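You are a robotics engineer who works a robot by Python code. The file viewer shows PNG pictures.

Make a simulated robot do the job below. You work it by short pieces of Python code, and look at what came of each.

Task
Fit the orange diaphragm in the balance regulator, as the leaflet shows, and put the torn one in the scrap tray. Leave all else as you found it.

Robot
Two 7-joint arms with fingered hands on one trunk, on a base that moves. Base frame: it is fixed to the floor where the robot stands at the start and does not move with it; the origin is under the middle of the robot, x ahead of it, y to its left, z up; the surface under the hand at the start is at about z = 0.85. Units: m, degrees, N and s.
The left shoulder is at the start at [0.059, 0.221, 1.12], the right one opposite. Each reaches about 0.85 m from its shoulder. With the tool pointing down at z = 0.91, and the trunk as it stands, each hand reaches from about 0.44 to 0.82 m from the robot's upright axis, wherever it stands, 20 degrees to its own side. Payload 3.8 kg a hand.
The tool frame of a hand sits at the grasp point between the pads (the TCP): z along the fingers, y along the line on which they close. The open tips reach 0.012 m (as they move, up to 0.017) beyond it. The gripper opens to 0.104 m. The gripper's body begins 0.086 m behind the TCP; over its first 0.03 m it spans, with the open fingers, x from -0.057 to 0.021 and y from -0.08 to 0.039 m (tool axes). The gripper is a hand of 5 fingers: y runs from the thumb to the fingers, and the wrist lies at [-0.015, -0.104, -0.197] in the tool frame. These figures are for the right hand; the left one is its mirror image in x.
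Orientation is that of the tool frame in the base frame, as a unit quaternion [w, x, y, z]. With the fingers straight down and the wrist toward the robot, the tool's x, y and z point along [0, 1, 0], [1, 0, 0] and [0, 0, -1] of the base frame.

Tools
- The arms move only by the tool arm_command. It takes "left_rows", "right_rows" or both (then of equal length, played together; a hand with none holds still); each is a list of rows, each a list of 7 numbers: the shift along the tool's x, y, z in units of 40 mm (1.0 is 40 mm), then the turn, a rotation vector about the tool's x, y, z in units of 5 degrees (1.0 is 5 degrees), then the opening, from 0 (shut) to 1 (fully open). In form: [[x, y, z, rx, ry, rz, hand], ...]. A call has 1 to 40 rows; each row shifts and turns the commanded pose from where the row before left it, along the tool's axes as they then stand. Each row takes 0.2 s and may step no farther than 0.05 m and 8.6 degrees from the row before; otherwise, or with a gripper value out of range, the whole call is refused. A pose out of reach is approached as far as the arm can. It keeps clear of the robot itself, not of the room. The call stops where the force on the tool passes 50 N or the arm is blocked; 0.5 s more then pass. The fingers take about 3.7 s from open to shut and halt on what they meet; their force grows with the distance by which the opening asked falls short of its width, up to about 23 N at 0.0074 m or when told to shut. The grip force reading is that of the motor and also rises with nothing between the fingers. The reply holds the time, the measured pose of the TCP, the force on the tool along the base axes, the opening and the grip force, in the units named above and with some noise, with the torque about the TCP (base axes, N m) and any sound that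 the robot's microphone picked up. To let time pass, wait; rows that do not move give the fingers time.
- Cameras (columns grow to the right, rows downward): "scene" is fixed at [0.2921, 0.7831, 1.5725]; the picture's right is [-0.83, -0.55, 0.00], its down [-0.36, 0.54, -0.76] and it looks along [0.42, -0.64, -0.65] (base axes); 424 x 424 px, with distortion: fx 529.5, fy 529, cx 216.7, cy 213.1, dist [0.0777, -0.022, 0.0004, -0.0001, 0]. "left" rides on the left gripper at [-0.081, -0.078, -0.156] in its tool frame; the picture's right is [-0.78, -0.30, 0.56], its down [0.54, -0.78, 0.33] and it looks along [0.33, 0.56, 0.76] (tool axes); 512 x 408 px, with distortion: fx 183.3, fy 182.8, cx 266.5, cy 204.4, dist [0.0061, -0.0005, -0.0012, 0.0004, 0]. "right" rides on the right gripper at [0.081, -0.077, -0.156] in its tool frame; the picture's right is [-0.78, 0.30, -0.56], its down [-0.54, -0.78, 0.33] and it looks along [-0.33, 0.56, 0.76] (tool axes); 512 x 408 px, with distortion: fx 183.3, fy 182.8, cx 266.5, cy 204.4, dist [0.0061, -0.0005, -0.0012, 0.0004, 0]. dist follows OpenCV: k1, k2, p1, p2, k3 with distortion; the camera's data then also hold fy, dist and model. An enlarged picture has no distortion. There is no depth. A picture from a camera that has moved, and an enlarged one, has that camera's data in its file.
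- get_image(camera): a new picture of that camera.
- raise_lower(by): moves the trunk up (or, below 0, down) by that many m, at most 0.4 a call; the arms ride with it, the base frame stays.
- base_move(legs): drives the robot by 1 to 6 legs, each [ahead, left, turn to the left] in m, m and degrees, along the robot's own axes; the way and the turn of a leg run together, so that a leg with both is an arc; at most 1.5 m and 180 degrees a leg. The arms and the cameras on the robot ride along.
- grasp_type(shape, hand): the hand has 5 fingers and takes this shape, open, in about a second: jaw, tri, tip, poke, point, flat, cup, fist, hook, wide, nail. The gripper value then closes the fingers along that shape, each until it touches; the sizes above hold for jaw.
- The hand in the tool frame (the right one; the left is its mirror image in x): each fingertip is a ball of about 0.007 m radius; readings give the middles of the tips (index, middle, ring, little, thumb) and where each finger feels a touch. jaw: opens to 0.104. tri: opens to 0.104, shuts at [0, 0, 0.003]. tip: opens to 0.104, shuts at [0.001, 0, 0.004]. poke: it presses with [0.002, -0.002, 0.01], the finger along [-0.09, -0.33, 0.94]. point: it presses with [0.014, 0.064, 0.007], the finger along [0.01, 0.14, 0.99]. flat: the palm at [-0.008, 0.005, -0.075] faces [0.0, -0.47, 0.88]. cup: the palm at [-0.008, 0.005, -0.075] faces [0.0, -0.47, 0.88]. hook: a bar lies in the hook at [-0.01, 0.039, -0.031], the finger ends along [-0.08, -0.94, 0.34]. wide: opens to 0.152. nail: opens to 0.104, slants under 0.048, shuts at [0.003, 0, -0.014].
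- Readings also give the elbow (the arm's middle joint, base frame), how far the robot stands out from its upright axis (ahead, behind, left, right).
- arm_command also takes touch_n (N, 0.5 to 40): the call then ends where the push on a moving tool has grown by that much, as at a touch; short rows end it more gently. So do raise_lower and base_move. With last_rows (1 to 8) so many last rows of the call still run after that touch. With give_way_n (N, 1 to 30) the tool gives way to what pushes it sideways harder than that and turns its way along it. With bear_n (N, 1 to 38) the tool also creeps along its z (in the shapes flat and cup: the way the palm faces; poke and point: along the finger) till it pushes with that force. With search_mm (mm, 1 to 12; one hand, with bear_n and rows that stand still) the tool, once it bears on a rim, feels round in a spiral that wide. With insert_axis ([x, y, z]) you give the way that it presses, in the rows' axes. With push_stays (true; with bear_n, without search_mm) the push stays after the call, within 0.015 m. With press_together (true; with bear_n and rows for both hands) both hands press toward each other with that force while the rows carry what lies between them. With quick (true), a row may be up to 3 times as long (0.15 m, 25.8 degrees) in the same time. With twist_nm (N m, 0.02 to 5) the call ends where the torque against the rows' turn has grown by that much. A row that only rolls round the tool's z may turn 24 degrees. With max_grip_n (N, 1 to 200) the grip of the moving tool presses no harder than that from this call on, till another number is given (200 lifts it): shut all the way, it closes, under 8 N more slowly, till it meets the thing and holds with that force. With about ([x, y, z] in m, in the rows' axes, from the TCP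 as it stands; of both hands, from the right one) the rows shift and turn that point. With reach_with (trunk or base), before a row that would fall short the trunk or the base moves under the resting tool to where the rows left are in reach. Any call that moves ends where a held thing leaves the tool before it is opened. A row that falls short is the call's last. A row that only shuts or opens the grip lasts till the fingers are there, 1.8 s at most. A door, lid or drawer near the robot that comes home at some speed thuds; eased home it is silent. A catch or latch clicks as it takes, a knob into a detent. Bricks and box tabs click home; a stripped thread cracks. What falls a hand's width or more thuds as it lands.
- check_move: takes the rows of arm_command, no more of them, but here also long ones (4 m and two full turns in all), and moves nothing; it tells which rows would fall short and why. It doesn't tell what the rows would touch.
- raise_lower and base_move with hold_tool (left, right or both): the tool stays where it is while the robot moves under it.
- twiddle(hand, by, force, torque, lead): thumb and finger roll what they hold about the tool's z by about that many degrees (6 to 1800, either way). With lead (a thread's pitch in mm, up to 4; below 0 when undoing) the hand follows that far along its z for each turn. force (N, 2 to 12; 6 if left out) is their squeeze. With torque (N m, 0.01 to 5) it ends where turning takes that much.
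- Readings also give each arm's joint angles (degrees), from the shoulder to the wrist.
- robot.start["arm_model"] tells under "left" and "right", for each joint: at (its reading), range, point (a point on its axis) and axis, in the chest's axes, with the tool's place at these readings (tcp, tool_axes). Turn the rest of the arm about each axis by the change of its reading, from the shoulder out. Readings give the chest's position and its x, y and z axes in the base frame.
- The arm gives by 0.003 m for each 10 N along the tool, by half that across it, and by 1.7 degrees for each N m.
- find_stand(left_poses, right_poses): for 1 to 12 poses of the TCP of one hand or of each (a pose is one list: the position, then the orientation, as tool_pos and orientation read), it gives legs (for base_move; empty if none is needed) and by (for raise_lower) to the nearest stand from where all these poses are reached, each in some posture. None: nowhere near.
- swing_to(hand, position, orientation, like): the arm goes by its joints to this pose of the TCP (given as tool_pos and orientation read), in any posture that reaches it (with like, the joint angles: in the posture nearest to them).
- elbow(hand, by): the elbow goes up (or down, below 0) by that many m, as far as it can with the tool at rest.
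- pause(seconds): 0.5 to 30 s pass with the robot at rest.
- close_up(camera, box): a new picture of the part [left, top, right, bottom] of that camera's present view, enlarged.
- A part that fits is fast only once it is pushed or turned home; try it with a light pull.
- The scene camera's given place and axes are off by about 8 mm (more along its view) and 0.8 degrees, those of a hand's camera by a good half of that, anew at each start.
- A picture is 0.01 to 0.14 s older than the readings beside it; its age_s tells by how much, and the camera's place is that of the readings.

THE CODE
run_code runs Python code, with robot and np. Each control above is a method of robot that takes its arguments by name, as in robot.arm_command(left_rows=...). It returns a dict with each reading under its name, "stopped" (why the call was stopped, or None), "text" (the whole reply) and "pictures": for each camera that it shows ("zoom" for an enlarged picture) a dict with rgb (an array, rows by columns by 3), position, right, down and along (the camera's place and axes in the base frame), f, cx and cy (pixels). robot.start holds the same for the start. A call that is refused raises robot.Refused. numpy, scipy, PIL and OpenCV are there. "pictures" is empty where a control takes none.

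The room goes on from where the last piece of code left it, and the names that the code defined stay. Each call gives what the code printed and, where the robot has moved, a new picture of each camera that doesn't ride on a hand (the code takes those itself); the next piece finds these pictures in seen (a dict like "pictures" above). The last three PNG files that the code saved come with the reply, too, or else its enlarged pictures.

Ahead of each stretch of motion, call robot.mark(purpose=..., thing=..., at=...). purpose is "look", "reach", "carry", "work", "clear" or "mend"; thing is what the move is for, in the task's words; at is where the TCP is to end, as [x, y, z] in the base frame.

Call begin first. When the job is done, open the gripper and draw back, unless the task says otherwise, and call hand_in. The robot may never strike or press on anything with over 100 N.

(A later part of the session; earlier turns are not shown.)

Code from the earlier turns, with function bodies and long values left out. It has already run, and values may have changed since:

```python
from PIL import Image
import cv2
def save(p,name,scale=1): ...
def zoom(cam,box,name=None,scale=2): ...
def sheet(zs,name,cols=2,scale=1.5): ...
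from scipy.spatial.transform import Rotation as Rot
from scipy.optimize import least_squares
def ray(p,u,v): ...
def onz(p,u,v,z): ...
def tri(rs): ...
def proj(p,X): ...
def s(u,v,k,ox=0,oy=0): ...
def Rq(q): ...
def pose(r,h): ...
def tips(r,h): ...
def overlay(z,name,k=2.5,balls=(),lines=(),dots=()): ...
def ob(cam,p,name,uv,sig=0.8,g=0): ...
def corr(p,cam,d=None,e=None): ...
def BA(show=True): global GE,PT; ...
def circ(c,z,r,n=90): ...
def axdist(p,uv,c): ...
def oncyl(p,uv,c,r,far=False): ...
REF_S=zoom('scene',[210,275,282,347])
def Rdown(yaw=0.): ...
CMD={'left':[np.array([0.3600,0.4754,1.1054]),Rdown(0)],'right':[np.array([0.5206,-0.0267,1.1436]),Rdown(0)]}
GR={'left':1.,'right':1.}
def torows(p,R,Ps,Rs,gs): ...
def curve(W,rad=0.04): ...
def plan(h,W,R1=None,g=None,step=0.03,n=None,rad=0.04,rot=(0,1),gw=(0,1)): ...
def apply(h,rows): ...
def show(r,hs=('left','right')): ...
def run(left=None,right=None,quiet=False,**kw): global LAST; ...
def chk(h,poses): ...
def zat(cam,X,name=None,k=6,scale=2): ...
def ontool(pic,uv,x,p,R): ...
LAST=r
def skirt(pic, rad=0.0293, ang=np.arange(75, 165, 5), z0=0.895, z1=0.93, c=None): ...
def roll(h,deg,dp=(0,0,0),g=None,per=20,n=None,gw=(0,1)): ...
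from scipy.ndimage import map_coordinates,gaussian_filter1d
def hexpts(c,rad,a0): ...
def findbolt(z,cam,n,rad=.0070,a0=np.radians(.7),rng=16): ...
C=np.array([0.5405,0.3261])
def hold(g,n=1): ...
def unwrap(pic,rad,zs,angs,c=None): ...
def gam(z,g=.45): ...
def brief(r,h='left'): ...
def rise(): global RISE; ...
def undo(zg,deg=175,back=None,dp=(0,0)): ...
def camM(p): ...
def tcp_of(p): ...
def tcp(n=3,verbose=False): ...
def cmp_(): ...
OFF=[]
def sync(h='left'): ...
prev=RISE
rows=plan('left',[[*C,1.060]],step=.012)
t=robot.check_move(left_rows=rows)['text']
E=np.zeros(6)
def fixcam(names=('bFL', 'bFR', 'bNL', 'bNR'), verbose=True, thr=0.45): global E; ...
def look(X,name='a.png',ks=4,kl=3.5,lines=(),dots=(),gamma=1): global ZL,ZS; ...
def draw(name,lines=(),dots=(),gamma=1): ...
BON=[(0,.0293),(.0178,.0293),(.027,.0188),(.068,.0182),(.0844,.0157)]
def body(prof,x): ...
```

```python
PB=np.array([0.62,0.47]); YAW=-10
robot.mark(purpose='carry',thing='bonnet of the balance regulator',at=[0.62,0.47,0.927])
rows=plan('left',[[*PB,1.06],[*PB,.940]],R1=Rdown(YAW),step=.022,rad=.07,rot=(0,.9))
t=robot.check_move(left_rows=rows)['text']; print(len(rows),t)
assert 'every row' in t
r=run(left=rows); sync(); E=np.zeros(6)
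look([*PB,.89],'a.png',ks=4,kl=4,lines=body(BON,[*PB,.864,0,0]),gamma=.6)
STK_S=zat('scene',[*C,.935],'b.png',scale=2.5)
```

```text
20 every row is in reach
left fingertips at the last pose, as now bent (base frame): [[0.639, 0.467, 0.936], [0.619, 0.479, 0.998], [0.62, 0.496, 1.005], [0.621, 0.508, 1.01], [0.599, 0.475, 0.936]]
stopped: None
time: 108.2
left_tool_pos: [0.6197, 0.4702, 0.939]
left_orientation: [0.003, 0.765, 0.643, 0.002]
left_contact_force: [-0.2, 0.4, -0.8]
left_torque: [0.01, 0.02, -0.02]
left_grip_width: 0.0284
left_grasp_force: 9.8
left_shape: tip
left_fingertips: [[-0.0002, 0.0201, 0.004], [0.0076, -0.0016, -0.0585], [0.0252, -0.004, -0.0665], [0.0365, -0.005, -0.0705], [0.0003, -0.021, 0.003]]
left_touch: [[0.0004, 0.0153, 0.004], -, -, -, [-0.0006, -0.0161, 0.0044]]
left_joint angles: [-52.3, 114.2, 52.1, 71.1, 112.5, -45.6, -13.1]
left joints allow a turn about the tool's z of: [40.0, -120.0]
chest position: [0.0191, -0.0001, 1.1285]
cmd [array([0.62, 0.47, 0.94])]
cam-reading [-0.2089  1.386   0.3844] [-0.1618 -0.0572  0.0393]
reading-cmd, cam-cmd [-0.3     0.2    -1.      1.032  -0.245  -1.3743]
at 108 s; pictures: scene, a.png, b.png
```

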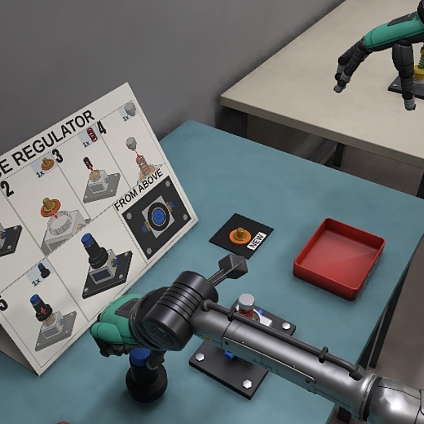

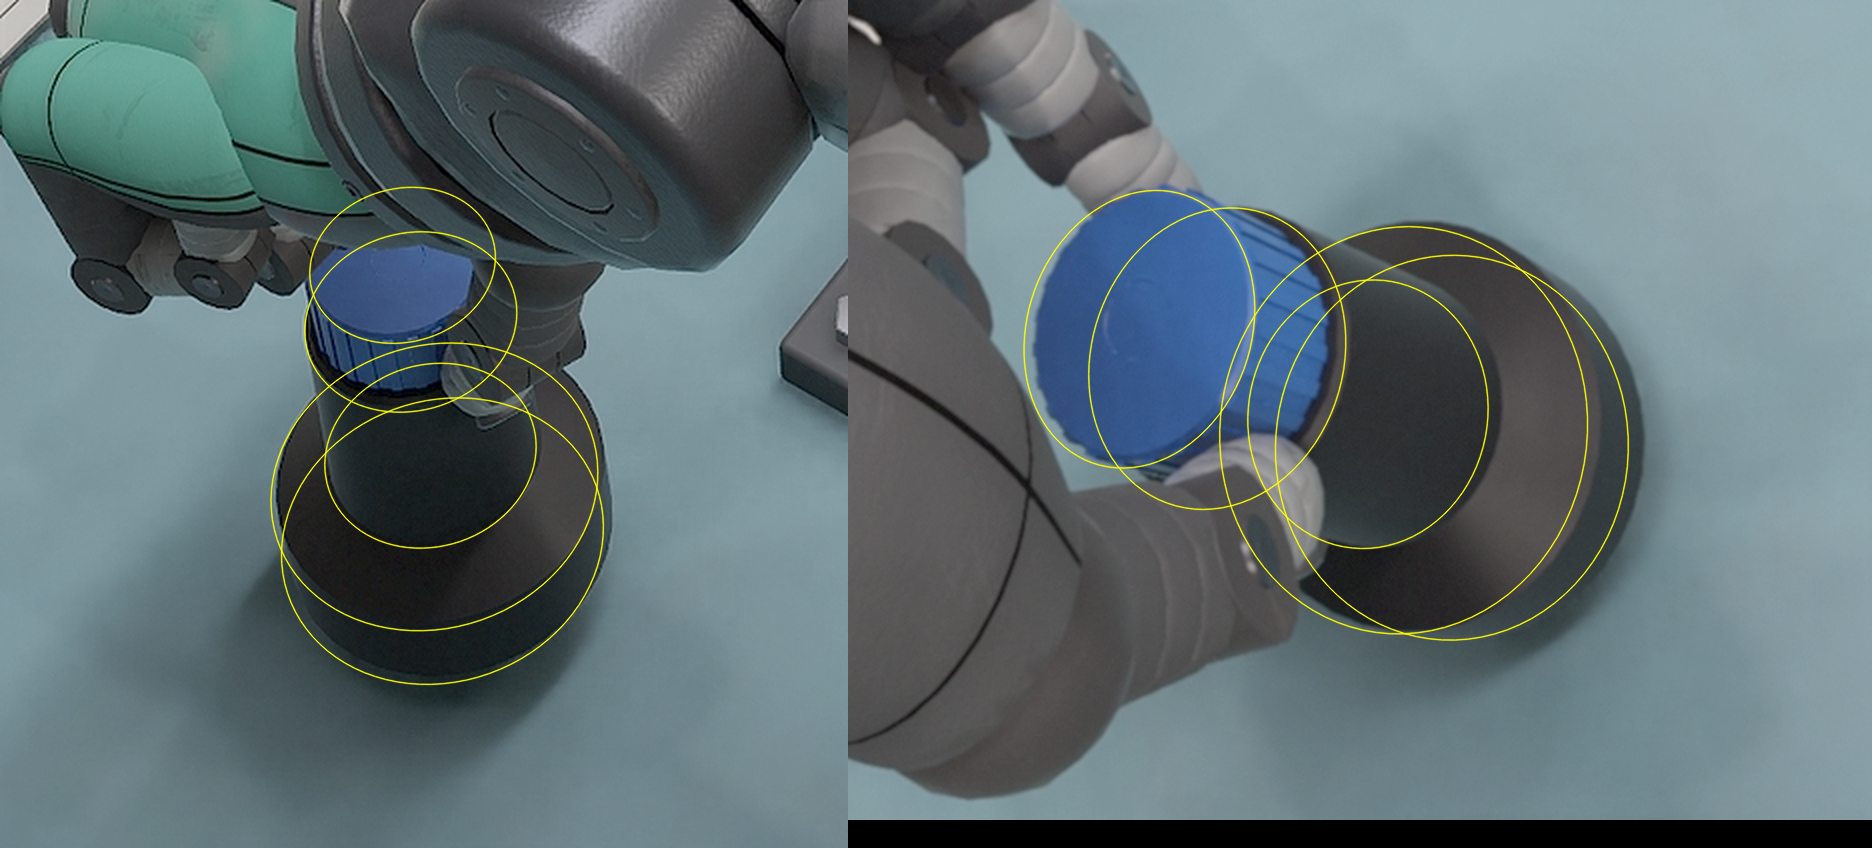

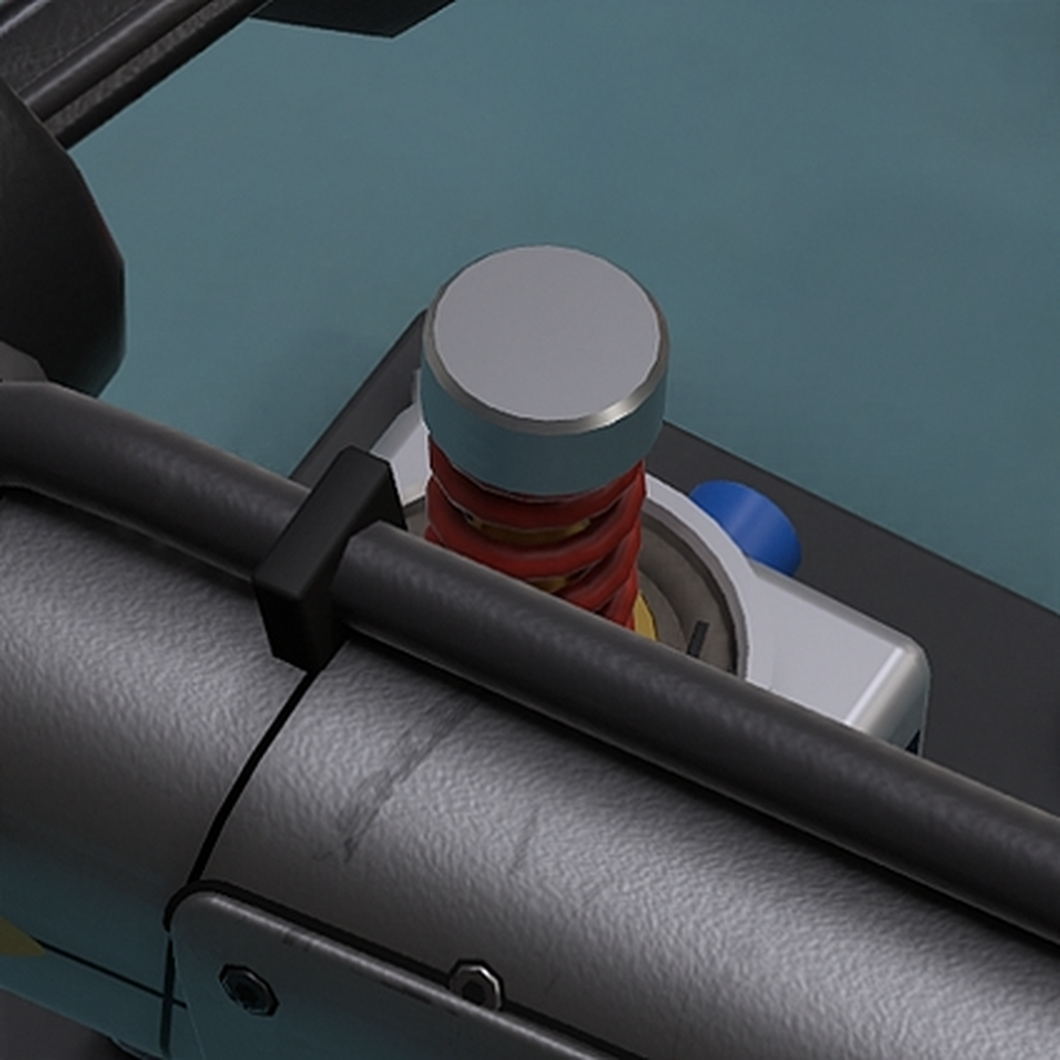

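```python
r=run(left=plan('left',[[*PB,.9255]],n=7),touch_n=2.5)
q=corr(STK_S,'scene')
for n,uv in (('top',(546,333)),('L',(422,345)),('R',(669,345)),('sprL',(426,515)),('sprR',(646,490))): print(n,axdist(q,s(*uv,2.5),C))
print(oncyl(q,s(543,434,2.5),C,.0123),oncyl(q,s(540,496,2.5),C,.0123))
look([*PB,.89],'a.png',ks=4,kl=4,lines=body(BON,[*PB,.851,0,0]),gamma=.6)
```

```text
stopped: None
time: 110.0
left_tool_pos: [0.62, 0.4701, 0.9261]
left_orientation: [0.003, 0.765, 0.643, 0.003]
left_contact_force: [-0.6, -0.1, -0.9]
left_torque: [0.0, 0.04, 0.02]
left_grip_width: 0.0284
left_grasp_force: 9.6
left_shape: tip
left_fingertips: [[-0.0002, 0.0201, 0.004], [0.0076, -0.0016, -0.0585], [0.0252, -0.004, -0.0665], [0.0365, -0.005, -0.0705], [0.0003, -0.021, 0.003]]
left_touch: [[-0.0006, 0.0166, 0.0047], -, -, -, [-0.0014, -0.0161, 0.0046]]
left_joint angles: [-53.6, 114.1, 51.7, 71.3, 112.8, -43.8, -13.4]
left joints allow a turn about the tool's z of: [40.0, -120.0]
chest position: [0.0191, -0.0001, 1.1285]
cmd [array([0.62  , 0.47  , 0.9255])]
top (0.0001, 0.9656)
L (0.0119, 0.9628)
R (0.0121, 0.9656)
sprL (0.0107, 0.9369)
sprR (0.0109, 0.9433)
0.9653 0.956
at 110 s; pictures: scene, a.png
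```

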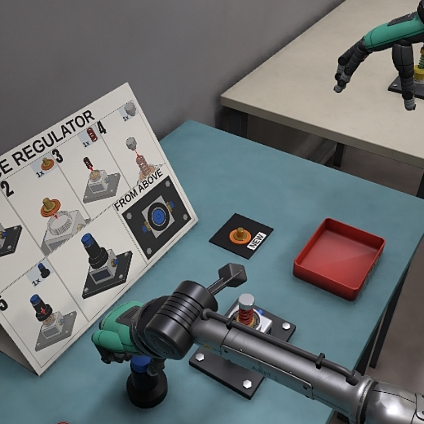

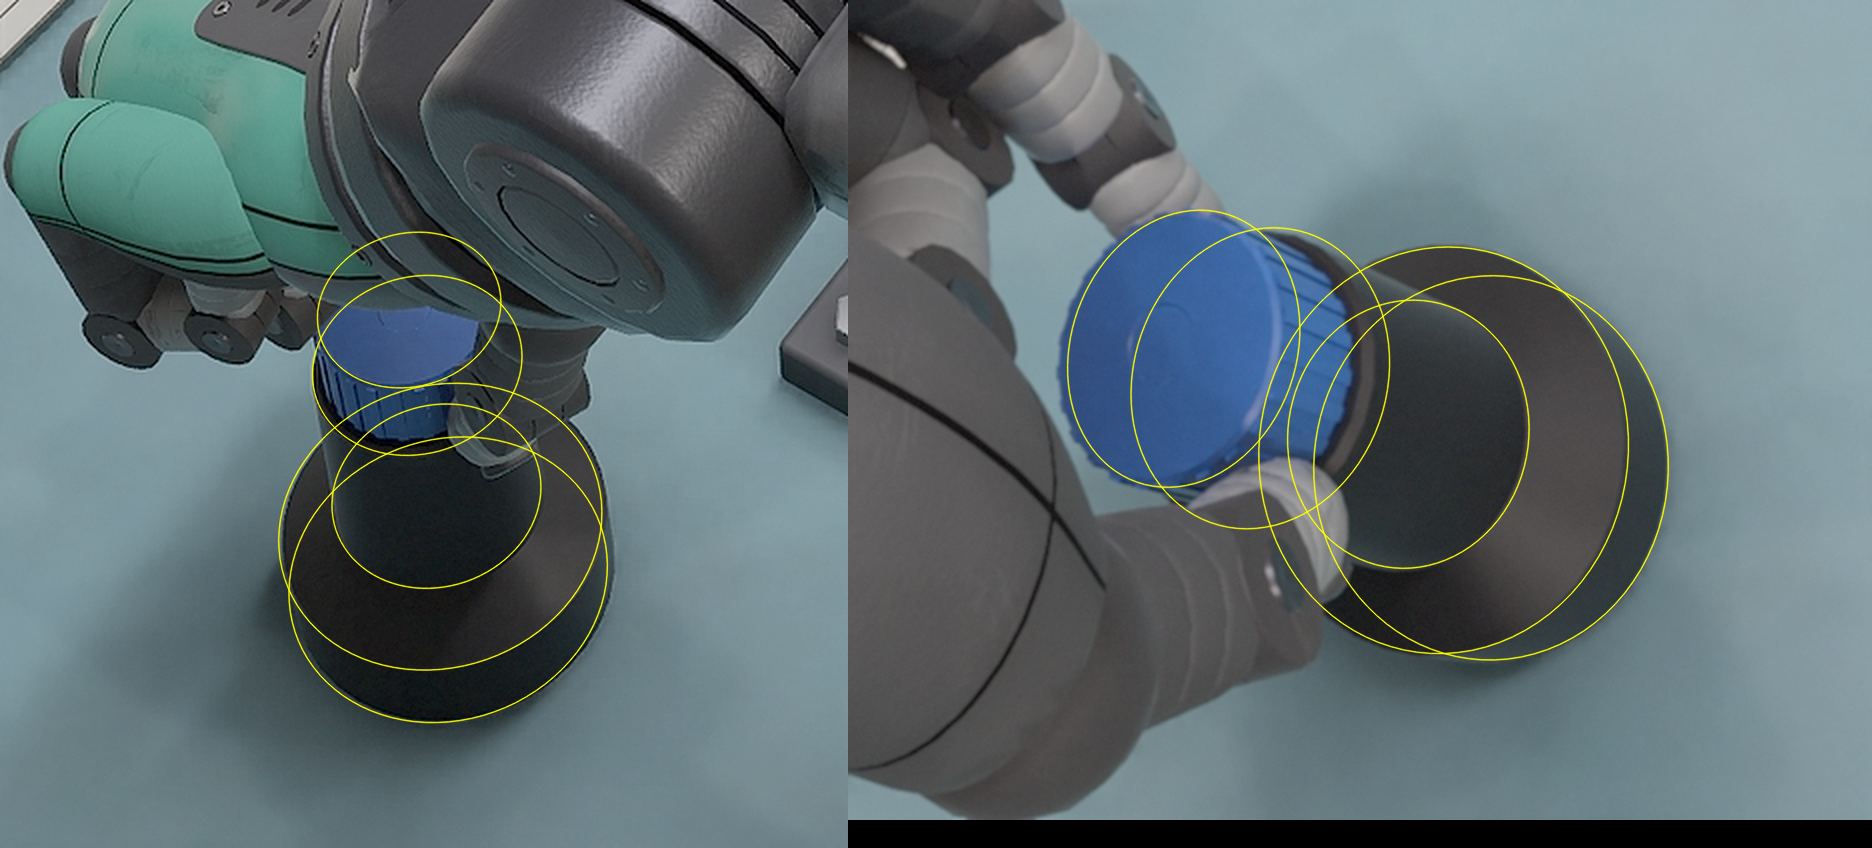

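```python
r=run(left=plan('left',[[*PB,.922]],n=4),touch_n=2.0)
```

```text
stopped: stopped in row 3 (left hand): the force on the tool changed by as much as was asked; the commanded pose now lies on the row's line, as far along as the tool got
time: 111.2
left_tool_pos: [0.6201, 0.4703, 0.926]
left_orientation: [0.003, 0.765, 0.643, 0.003]
left_contact_force: [0.0, -0.5, 0.8]
left_torque: [0.0, -0.02, 0.01]
left_grip_width: 0.0285
left_grasp_force: 10.0
left_shape: tip
left_fingertips: [[-0.0002, 0.0201, 0.004], [0.0076, -0.0016, -0.0585], [0.0252, -0.004, -0.0665], [0.0365, -0.005, -0.0705], [0.0003, -0.021, 0.003]]
left_touch: [[0.0004, 0.0158, 0.0045], -, -, -, [-0.001, -0.0162, 0.0037]]
left_joint angles: [-52.6, 114.3, 50.4, 71.4, 113.4, -43.6, -13.5]
left joints allow a turn about the tool's z of: [40.0, -120.0]
chest position: [0.0198, 0.0001, 1.1276]
stopped in row 3 (left hand): the force on the tool changed by as much as was asked; the commanded pose now lies on the row's line, as far along as the tool got
cmd [array([0.6201, 0.4703, 0.926 ])]
at 111 s; pictures: scene
```

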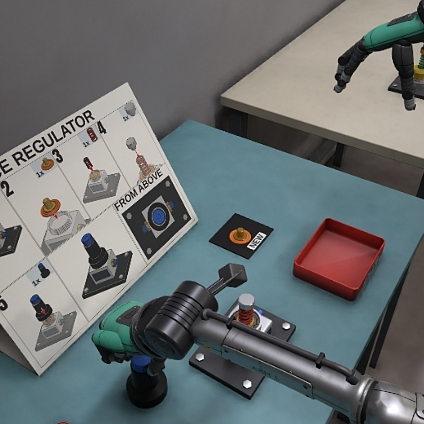

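```python
CMD['left'][0]=np.array([.6198,.4702,.9253])
robot.mark(purpose='clear',thing='bonnet of the balance regulator',at=[0.62,0.47,0.926])
r=run(left=hold(.46),quiet=True); brief(r)
robot.mark(purpose='reach',thing='spring cap',at=[float(C[0]),float(C[1]),0.964])
r=run(left=plan('left',[[*PB,1.015],[*C,1.015],[*C,.986]],g=.38,step=.035,rad=[.05,.03],gw=(.4,.9))); sync()
TP,TRr=fixcam()
look([*C,.95],'a.png',ks=5,kl=4.5,lines=[circ(C,.9657,.011),circ(C,.9555,.012)],gamma=.8)
z=zat('scene',[*PB,.89],k=4); overlay(corr(z,'scene'),'b.png',2,lines=body(BON,[*PB,.851,0,0]));
```

```text
t 112.7 None pos [0.6213, 0.4703, 0.9253] F [-0.12, 0.0, 0.04] T [-0.03, -0.01, 0.02] w 0.0482 gf 0.1 {}
stopped: None
time: 115.2
left_tool_pos: [0.5404, 0.326, 0.9856]
left_orientation: [0.003, 0.765, 0.643, 0.003]
left_contact_force: [-0.2, 1.1, 0.2]
left_torque: [0.01, 0.02, 0.02]
left_grip_width: 0.0375
left_grasp_force: 0.1
left_shape: tip
left_fingertips: [[-0.0006, 0.026, 0.0042], [0.0089, -0.0044, -0.0468], [0.0244, -0.0067, -0.0554], [0.036, -0.0082, -0.0616], [-0.0002, -0.0281, 0.0028]]
left_joint angles: [-33.2, 104.8, 47.4, 109.4, 86.6, -54.8, 24.7]
left joints allow a turn about the tool's z of: [140.0, -140.0]
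chest position: [0.0186, 0.0003, 1.1283]
cmd [array([0.5405, 0.3261, 0.986 ])]
cam-reading [ 0.0192  0.5689 -1.6635] [-0.0584 -0.0177  0.1567]
reading-cmd, cam-cmd [-0.1    -0.1    -0.4     0.4496 -0.1777  1.2683]
  bFL 0.53 [-2.   -3.25]
  bFR 0.61 [-0.75 -3.75]
  bNL 0.79 [-3.25 -3.25]
  bNR 0.95 [-2.25 -3.75]
n 4 cost 2.5 E [-0.6116  0.2285 -0.8748 -0.3358 -0.0532  1.3465] tcp [0.5403 0.3262 0.9864] cmd [0.5405 0.3261 0.986 ] read [0.5404, 0.326, 0.9856]
at 115 s; pictures: scene, a.png, b.png
```

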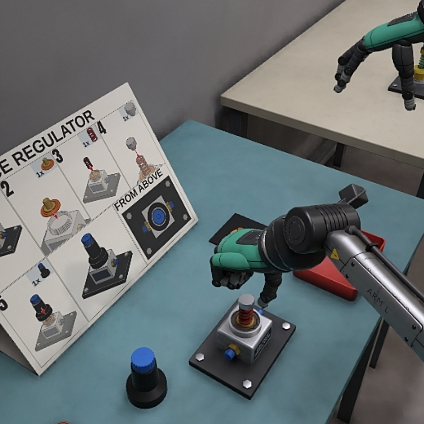

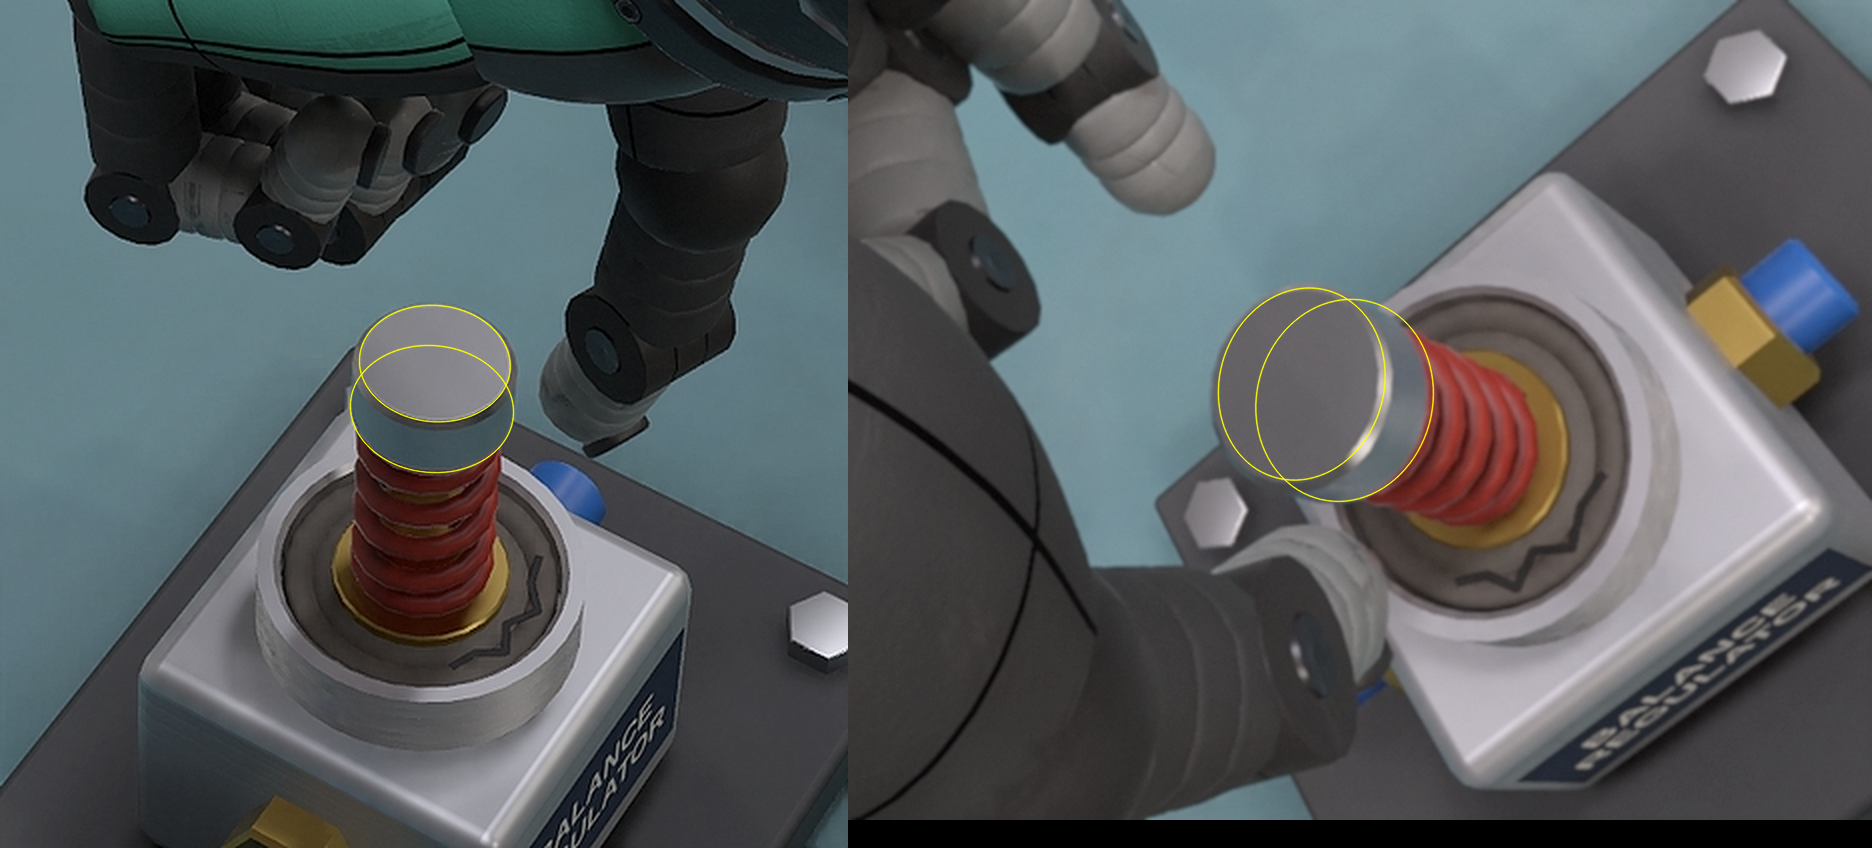

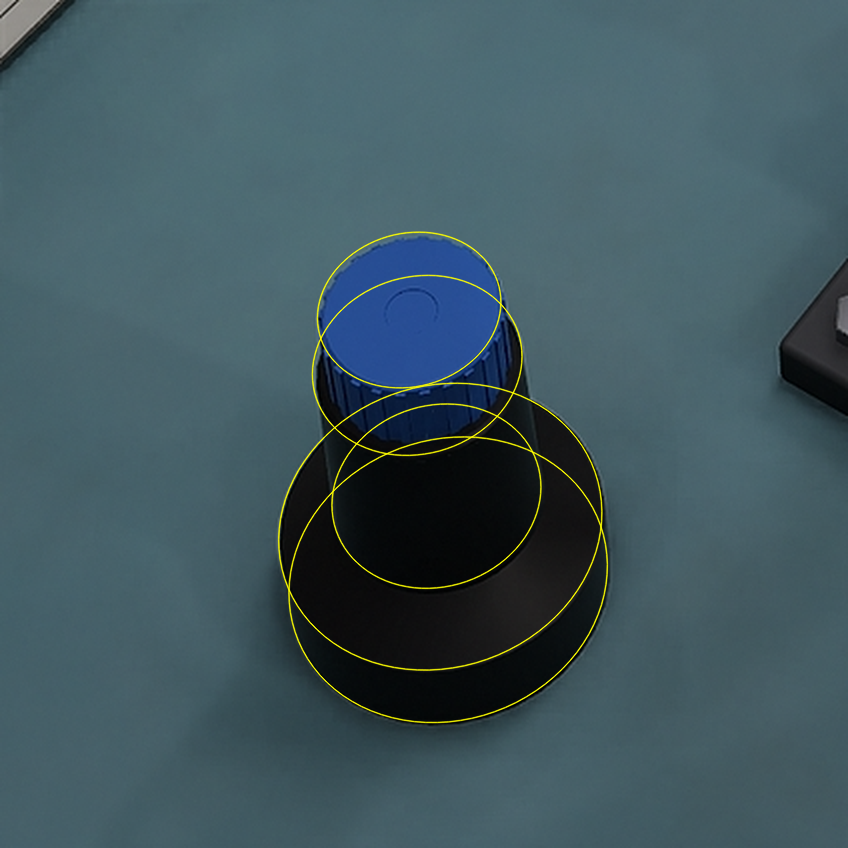

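```python
STK_S=zat('scene',[*C,.935]); STK_L=ZL; q=ZS
for n,uv in (('neckL',(256,572)),('neckR',(587,580)),('inL',(273,570)),('inR',(570,578)),('plL',(334,573)),('plR',(509,577))): print(n,axdist(q,s(*uv,2),C))
print('neck top',oncyl(q,s(420,702,2),C,.0255),'inner',oncyl(q,s(420,688,2),C,.0228),'base',oncyl(q,s(418,751,2),C,.0255),'plate',oncyl(q,s(421,641,2),C,.0135),'spring foot',oncyl(q,s(421,633,2),C,.011))
def off(yaw=None): return Rdown(YAW if yaw is None else yaw)[:2,1]*.0005
r=run(left=plan('left',[[*(C+off()),.9635]],g=.32,step=.01),quiet=True); brief(r)
r=run(left=hold(0,1),max_grip_n=6); sync()
```

```text
neckL (0.0251, 0.9156)
neckR (0.0251, 0.9197)
inL (0.0225, 0.9161)
inR (0.0225, 0.9196)
plL (0.0132, 0.9156)
plR (0.0133, 0.9179)
neck top 0.919 inner 0.9188 base 0.907 plate 0.9178 spring foot 0.9165
t 116.0 None pos [0.5395, 0.3269, 0.9633] F [-0.1, -0.4, -0.5] T [-0.01, 0.0, 0.0] w 0.0351 gf 0.0 {}
stopped: None
time: 117.5
left_tool_pos: [0.5395, 0.3268, 0.9637]
left_orientation: [0.003, 0.765, 0.643, 0.003]
left_contact_force: [-0.2, 0.2, -0.1]
left_mean force: [-0.06, 0.11, -0.04]
left_torque: [0.02, 0.03, 0.01]
left_grip_width: 0.0227
left_grasp_force: 6.2
left_shape: tip
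left_fingertips: [[-0.0011, 0.0161, 0.0036], [0.0088, -0.0038, -0.0522], [0.025, -0.0066, -0.0598], [0.0366, -0.0079, -0.066], [-0.0016, -0.0179, 0.0023]]
left_touch: [[-0.0013, 0.0119, 0.0035], -, -, -, [-0.0011, -0.0118, 0.0026]]
left_joint angles: [-34.9, 104.7, 45.7, 109.9, 84.5, -51.9, 25.8]
left joints allow a turn about the tool's z of: [140.0, -150.0]
chest position: [0.0186, 0.0003, 1.1283]
cmd [array([0.541 , 0.326 , 0.9635])]
cam-reading [-0.7124  1.2225  0.2586] [-0.0149 -0.1258  0.072 ]
reading-cmd, cam-cmd [-1.4924  0.7868  0.2    -0.4085 -0.1254 -0.0487]
at 118 s; pictures: scene, 259_zoom.png
```

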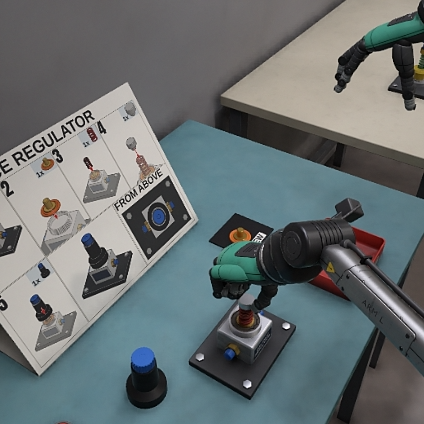

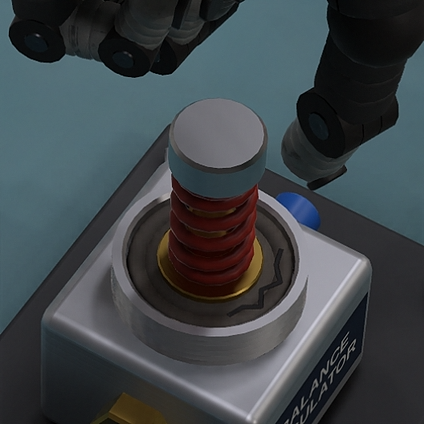

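```python
PC=np.array([0.665,0.255]); PS=np.array([0.665,0.335])
TP,TRr=fixcam(verbose=False); print(TP)
robot.mark(purpose='carry',thing='spring cap',at=[0.665,0.255,0.868])
r=run(left=plan('left',[[*(C+off()),.9905]],step=.007)); sync()
TP,TRr=fixcam()
look([*C,.965],'a.png',ks=6,kl=5,lines=[circ(C,.9927,.011),circ(C,.9825,.012),circ(C,.9555,.011)],gamma=.8)
```

```text
[0.5414 0.3264 0.9637]
stopped: None
time: 119.0
left_tool_pos: [0.5402, 0.3271, 0.9902]
left_orientation: [0.004, 0.765, 0.644, 0.002]
left_contact_force: [-0.3, -0.1, 0.1]
left_torque: [0.0, -0.02, -0.02]
left_grip_width: 0.0227
left_grasp_force: 6.6
left_shape: tip
left_fingertips: [[-0.0011, 0.0161, 0.0036], [0.0085, -0.002, -0.0592], [0.0252, -0.0044, -0.0656], [0.0375, -0.0044, -0.0704], [0.0002, -0.0182, 0.0018]]
left_touch: [[-0.0012, 0.0101, 0.0043], -, -, -, [-0.0006, -0.0115, 0.002]]
left_joint angles: [-32.4, 105.3, 47.0, 108.9, 87.4, -54.9, 24.3]
left joints allow a turn about the tool's z of: [130.0, -140.0]
chest position: [0.0186, 0.0003, 1.1283]
cmd [array([0.541 , 0.326 , 0.9905])]
cam-reading [-0.1683  1.2545  1.3275] [-0.0676 -0.0058  0.0547]
reading-cmd, cam-cmd [-0.7924  1.0868 -0.3     0.4259  0.7024 -1.6162]
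  bFL 0.03 [-22.   -12.25]
  bFR 0.63 [ 2.25 -0.25]
  bNL 0.77 [2.   1.75]
  bNR 0.96 [2.75 0.  ]
n 3 cost 1.1 E [ 0.3221  0.3819 -0.3135  0.1858 -0.3438 -0.6391] tcp [0.5418 0.3271 0.9886] cmd [0.541  0.326  0.9905] read [0.5402, 0.3271, 0.9902]
at 119 s; pictures: scene, a.png
```

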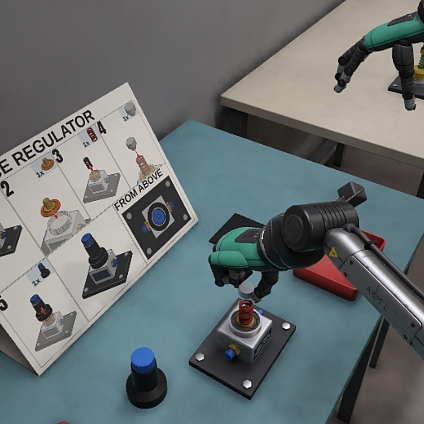

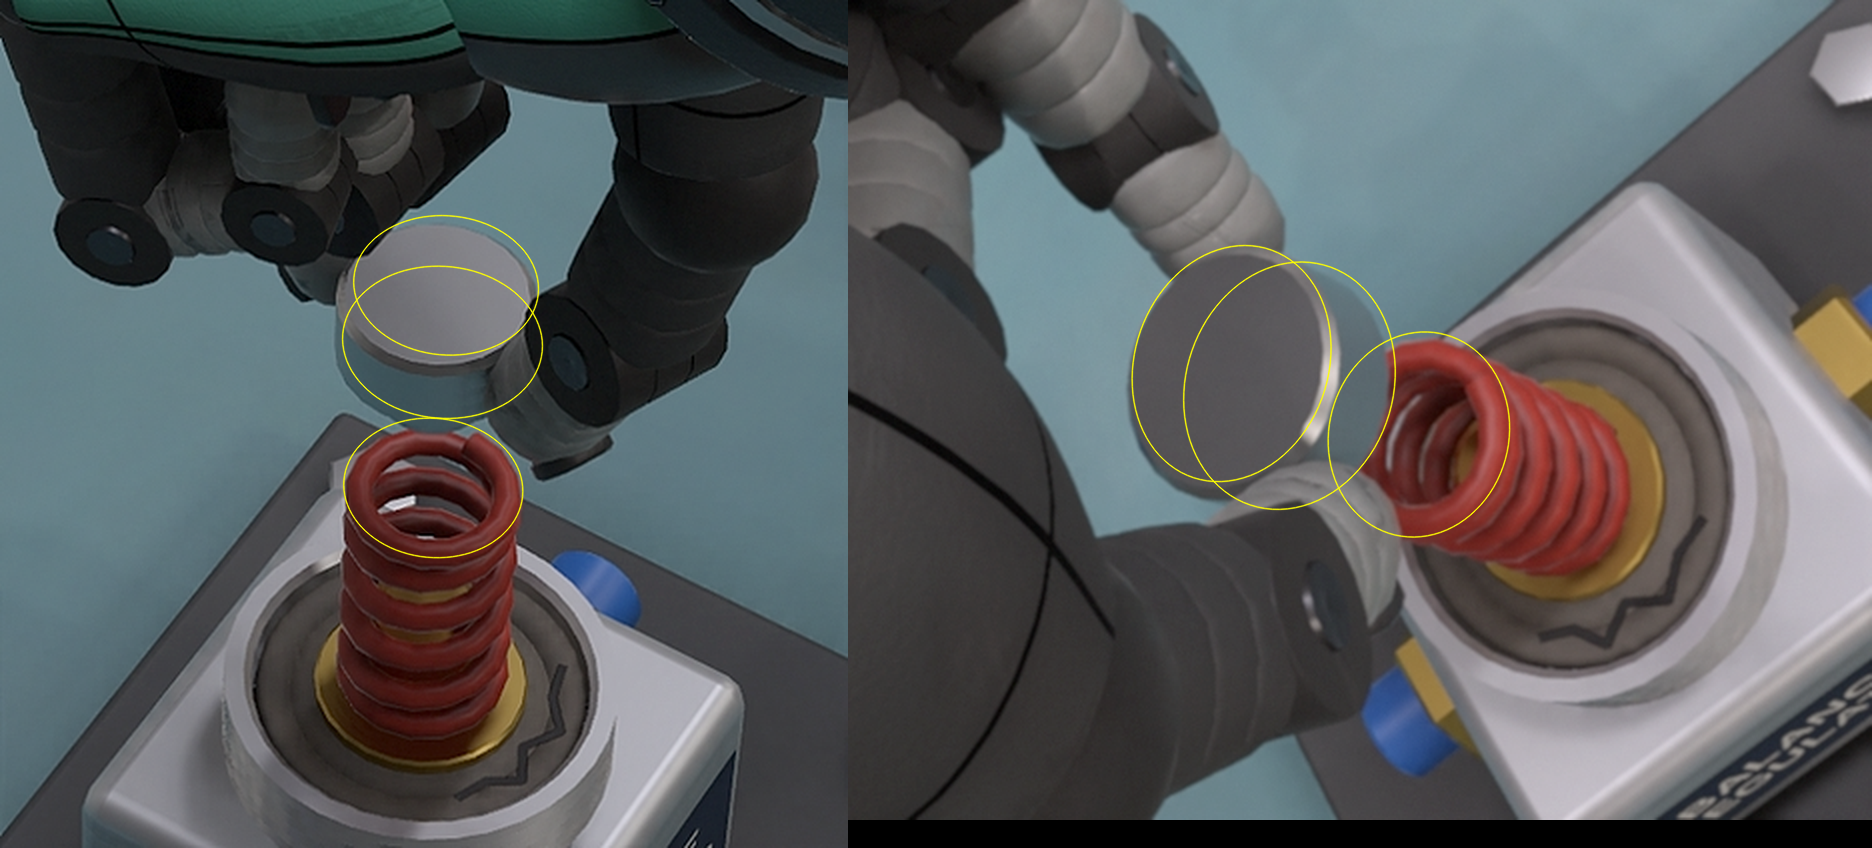

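```python
def fitpose(specs,x0,free=(1,1,1,1,1),rngs=(10,6,3,2),prior=(.004,.004,.004,.15,.15),verbose=True):
    # specs: (pic, h, r, angle from the camera's side lo, hi [deg]); edges found along the picture's normals
    x=np.array(x0,float); x0=x.copy(); fr=np.array(free,bool)
    G=[np.log(cv2.GaussianBlur(sp[0]['rgb'].astype(np.float32),(0,0),.9)+12) for sp in specs]
    def P(sp,x,da=0):
        pic,h,rad,lo,hi=sp; a0=np.arctan2(*(pic['position']-x0[:3])[[1,0]]); a=a0+np.radians(np.arange(lo,hi,4.)+da)
        return proj(pic,x[:3]+np.stack([rad*np.cos(a),rad*np.sin(a),np.full(len(a),h)],1)@Rot.from_rotvec([x[3],x[4],0]).as_matrix().T)
    for rg in rngs:
        T=[]
        for sp,g in zip(specs,G):
            u=P(sp,x); t=P(sp,x,1)-u; n=np.stack([t[:,1],-t[:,0]],1); n/=np.linalg.norm(n,axis=1)[:,None]
            d=np.arange(-rg-1,rg+1.01,.25); U=u[:,None]+d[None,:,None]*n[:,None]
            v=np.stack([map_coordinates(g[...,k],[U[...,1],U[...,0]],order=1,mode='nearest') for k in range(3)],-1)
            m=np.linalg.norm(v[:,8:]-v[:,:-8],axis=-1); i=m.argmax(1); T.append((u+d[4:-4][i][:,None]*n,n,np.clip(m.max(1)/.25,0,1)))
        def f(y):
            xx=x.copy(); xx[fr]=y
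            return np.r_[np.concatenate([((P(sp,xx)-t)*n).sum(1)*w for sp,(t,n,w) in zip(specs,T)]),((xx-x0)/prior)[fr]]
        so=least_squares(f,x[fr],loss='cauchy',f_scale=max(.7,rg/4),x_scale=np.array(prior)[fr]); x[fr]=so.x
    if verbose: print('pos',x[:3],'tilt deg',np.degrees(x[3:]),'med res %.2f'%np.median(np.abs(so.fun)))
    return x
CAP=[(0,.011),(-.0102,.012)]
xc=fitpose([(ZS,0,.011,-80,60),(ZS,0,.011,110,200),(ZL,0,.011,-50,110)],[.541,.327,.991,0,0],rngs=(4,3,2))
print('in tool',TRr.T@(xc[:3]-TP)); draw('b.png',body(CAP,xc),gamma=.8)
rows=plan('left',[[*PC,.9905],[*PC,.879]],step=.028,rad=.07)
r=run(left=rows); sync(); TP,TRr=fixcam()
look([*PC,.87],'a.png',ks=6,kl=5,lines=body(CAP,[*PC,.881,0,0]),gamma=.8)
```

```text
pos [0.5408 0.3274 0.992 ] tilt deg [-0.18    0.6186] med res 0.23
in tool [ 0.0002 -0.001  -0.0034]
stopped: None
time: 121.6
left_tool_pos: [0.6642, 0.2541, 0.8784]
left_orientation: [0.003, 0.765, 0.643, 0.002]
left_contact_force: [-0.4, 0.8, -0.1]
left_torque: [0.03, -0.01, -0.03]
left_grip_width: 0.0231
left_grasp_force: 6.3
left_shape: tip
left_fingertips: [[-0.0011, 0.0161, 0.0036], [0.0085, -0.002, -0.0592], [0.0252, -0.0044, -0.0656], [0.0375, -0.0044, -0.0704], [-0.0007, -0.0177, 0.0023]]
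left_touch: [[-0.0009, 0.0109, 0.0033], -, -, -, [-0.0012, -0.0112, 0.0018]]
left_joint angles: [-57.6, 136.5, 48.0, 81.3, 91.8, -33.3, 30.7]
left joints allow a turn about the tool's z of: [50.0, -50.0]
chest position: [0.0203, 0.0011, 1.1259]
cmd [array([0.665, 0.255, 0.879])]
cam-reading [ 1.8118  0.6687 -0.4737] [-0.109  -0.0394  0.0124]
reading-cmd, cam-cmd [-0.8    -0.9    -0.6     0.167   0.7707 -0.123 ]
  bFR 0.59 [ 1.5 12.5]
n 1 cost 0.7 E [ 1.0473 -0.478  -0.2033 -0.1993 -0.3684 -0.1604] tcp [0.6663 0.2553 0.8787] cmd [0.665 0.255 0.879] read [0.6642, 0.2541, 0.8784]
at 122 s; pictures: scene, b.png, a.png
```

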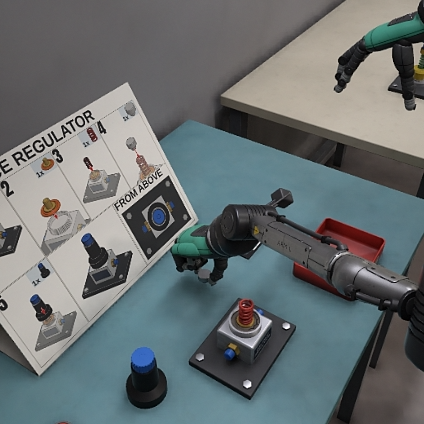

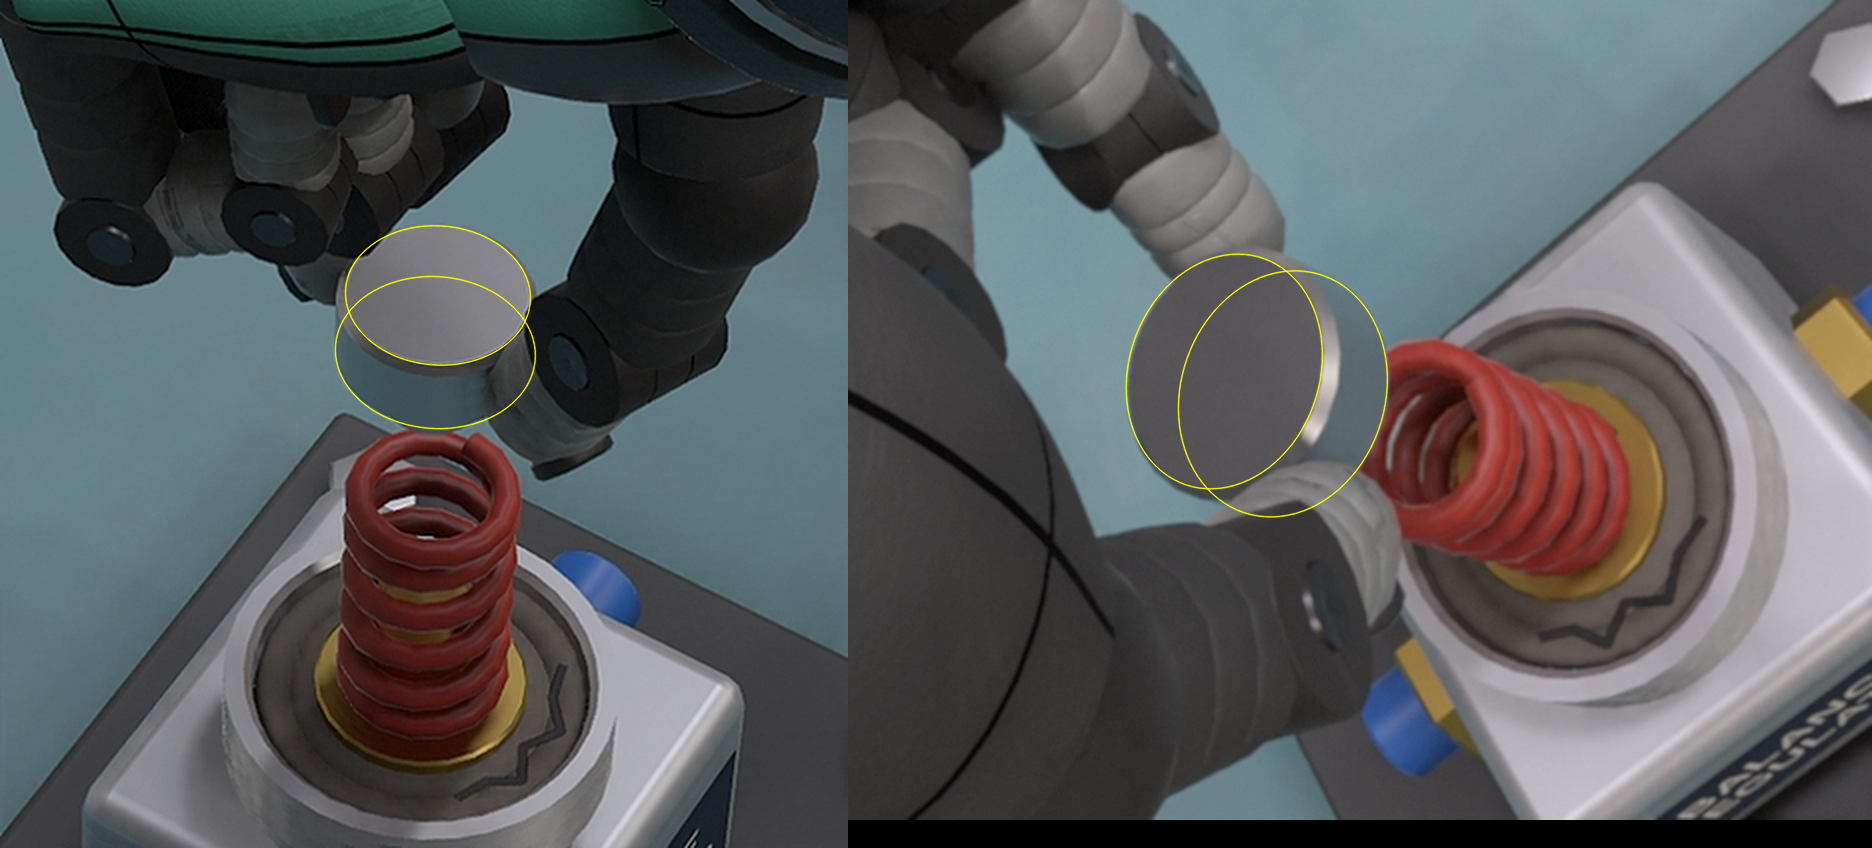

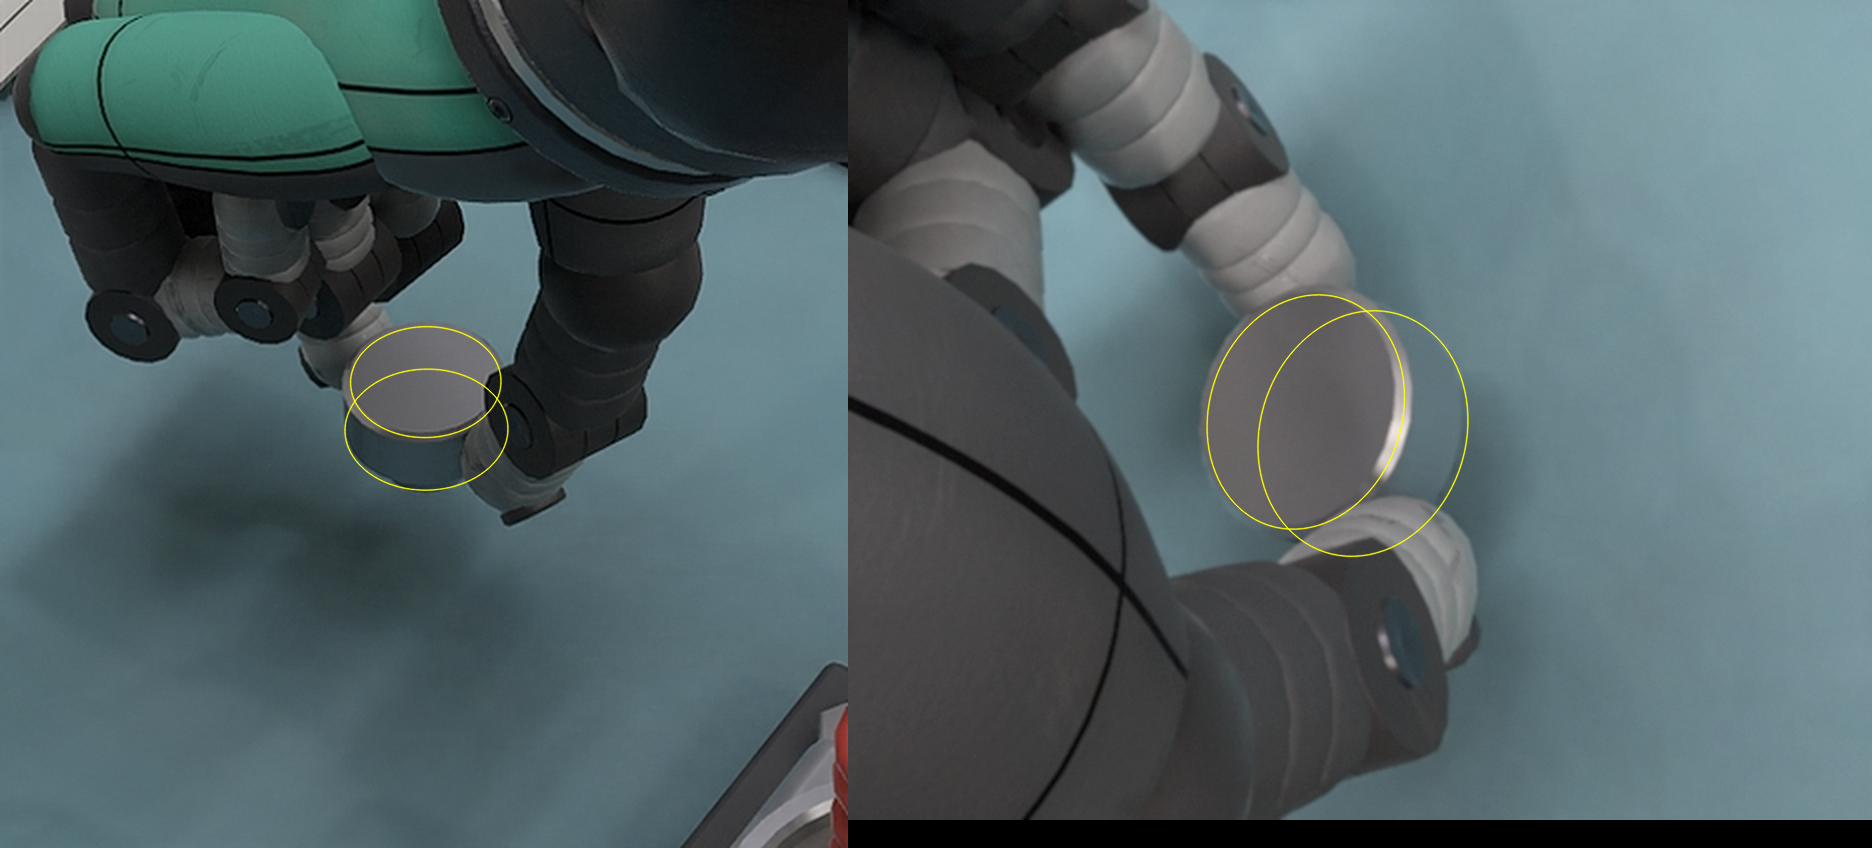

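```python
def down(z,touch=1.5,step=.0012,xy=None,**kw):
    p0=CMD['left'][0].copy(); R=CMD['left'][1]; n=int(np.ceil(abs(p0[2]-z)/step))
    rows=torows(p0,R,[np.r_[p0[:2],p0[2]+(z-p0[2])*(i+1)/n] for i in range(n)],[R]*n,[GR['left']]*n)
    r=run(left=rows,touch_n=touch,quiet=True,**kw)
    if r['stopped']:
        CMD['left'][0]=np.r_[p0[:2],(r['left_tool_pos'][2]+tcp(1)[0][2])/2]
    else: brief(r)
    print('rows',n,'cmd',CMD['left'][0]); return r
r=down(.8635)
E=np.zeros(6); look([*PC,.865],'a.png',ks=6,kl=5,gamma=.8)
xc=fitpose([(ZS,0,.011,-80,50),(ZS,0,.011,110,200),(ZL,0,.011,-50,110)],[*PC,CMD['left'][0][2]+.0025,0,0],rngs=(5,3,2)); draw('a.png',body(CAP,xc),gamma=.8)
```

```text
stopped: stopped in row 13 (left hand): the force on the tool changed by as much as was asked; the commanded pose now lies on the row's line, as far along as the tool got
time: 124.8
left_tool_pos: [0.6648, 0.2541, 0.8658]
left_orientation: [0.003, 0.765, 0.643, 0.003]
left_contact_force: [0.1, 0.3, 0.9]
left_torque: [-0.02, -0.02, -0.02]
left_grip_width: 0.0235
left_grasp_force: 6.1
left_shape: tip
left_fingertips: [[-0.0011, 0.0161, 0.0036], [0.0085, -0.002, -0.0592], [0.0252, -0.0044, -0.0656], [0.0375, -0.0044, -0.0704], [-0.0007, -0.0177, 0.0023]]
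left_touch: [[-0.0011, 0.0114, 0.003], -, -, -, [-0.001, -0.0114, 0.0024]]
left_joint angles: [-59.0, 137.0, 47.6, 80.6, 91.2, -31.9, 31.2]
left joints allow a turn about the tool's z of: [50.0, -50.0]
chest position: [0.0199, 0.001, 1.1259]
stopped in row 13 (left hand): the force on the tool changed by as much as was asked; the commanded pose now lies on the row's line, as far along as the tool got
cmd [array([0.6648, 0.2541, 0.8658])]
rows 13 cmd [0.665  0.255  0.8661]
pos [0.6666 0.2546 0.8669] tilt deg [-7.4457 -0.7554] med res 0.42
at 125 s; pictures: scene, a.png
```

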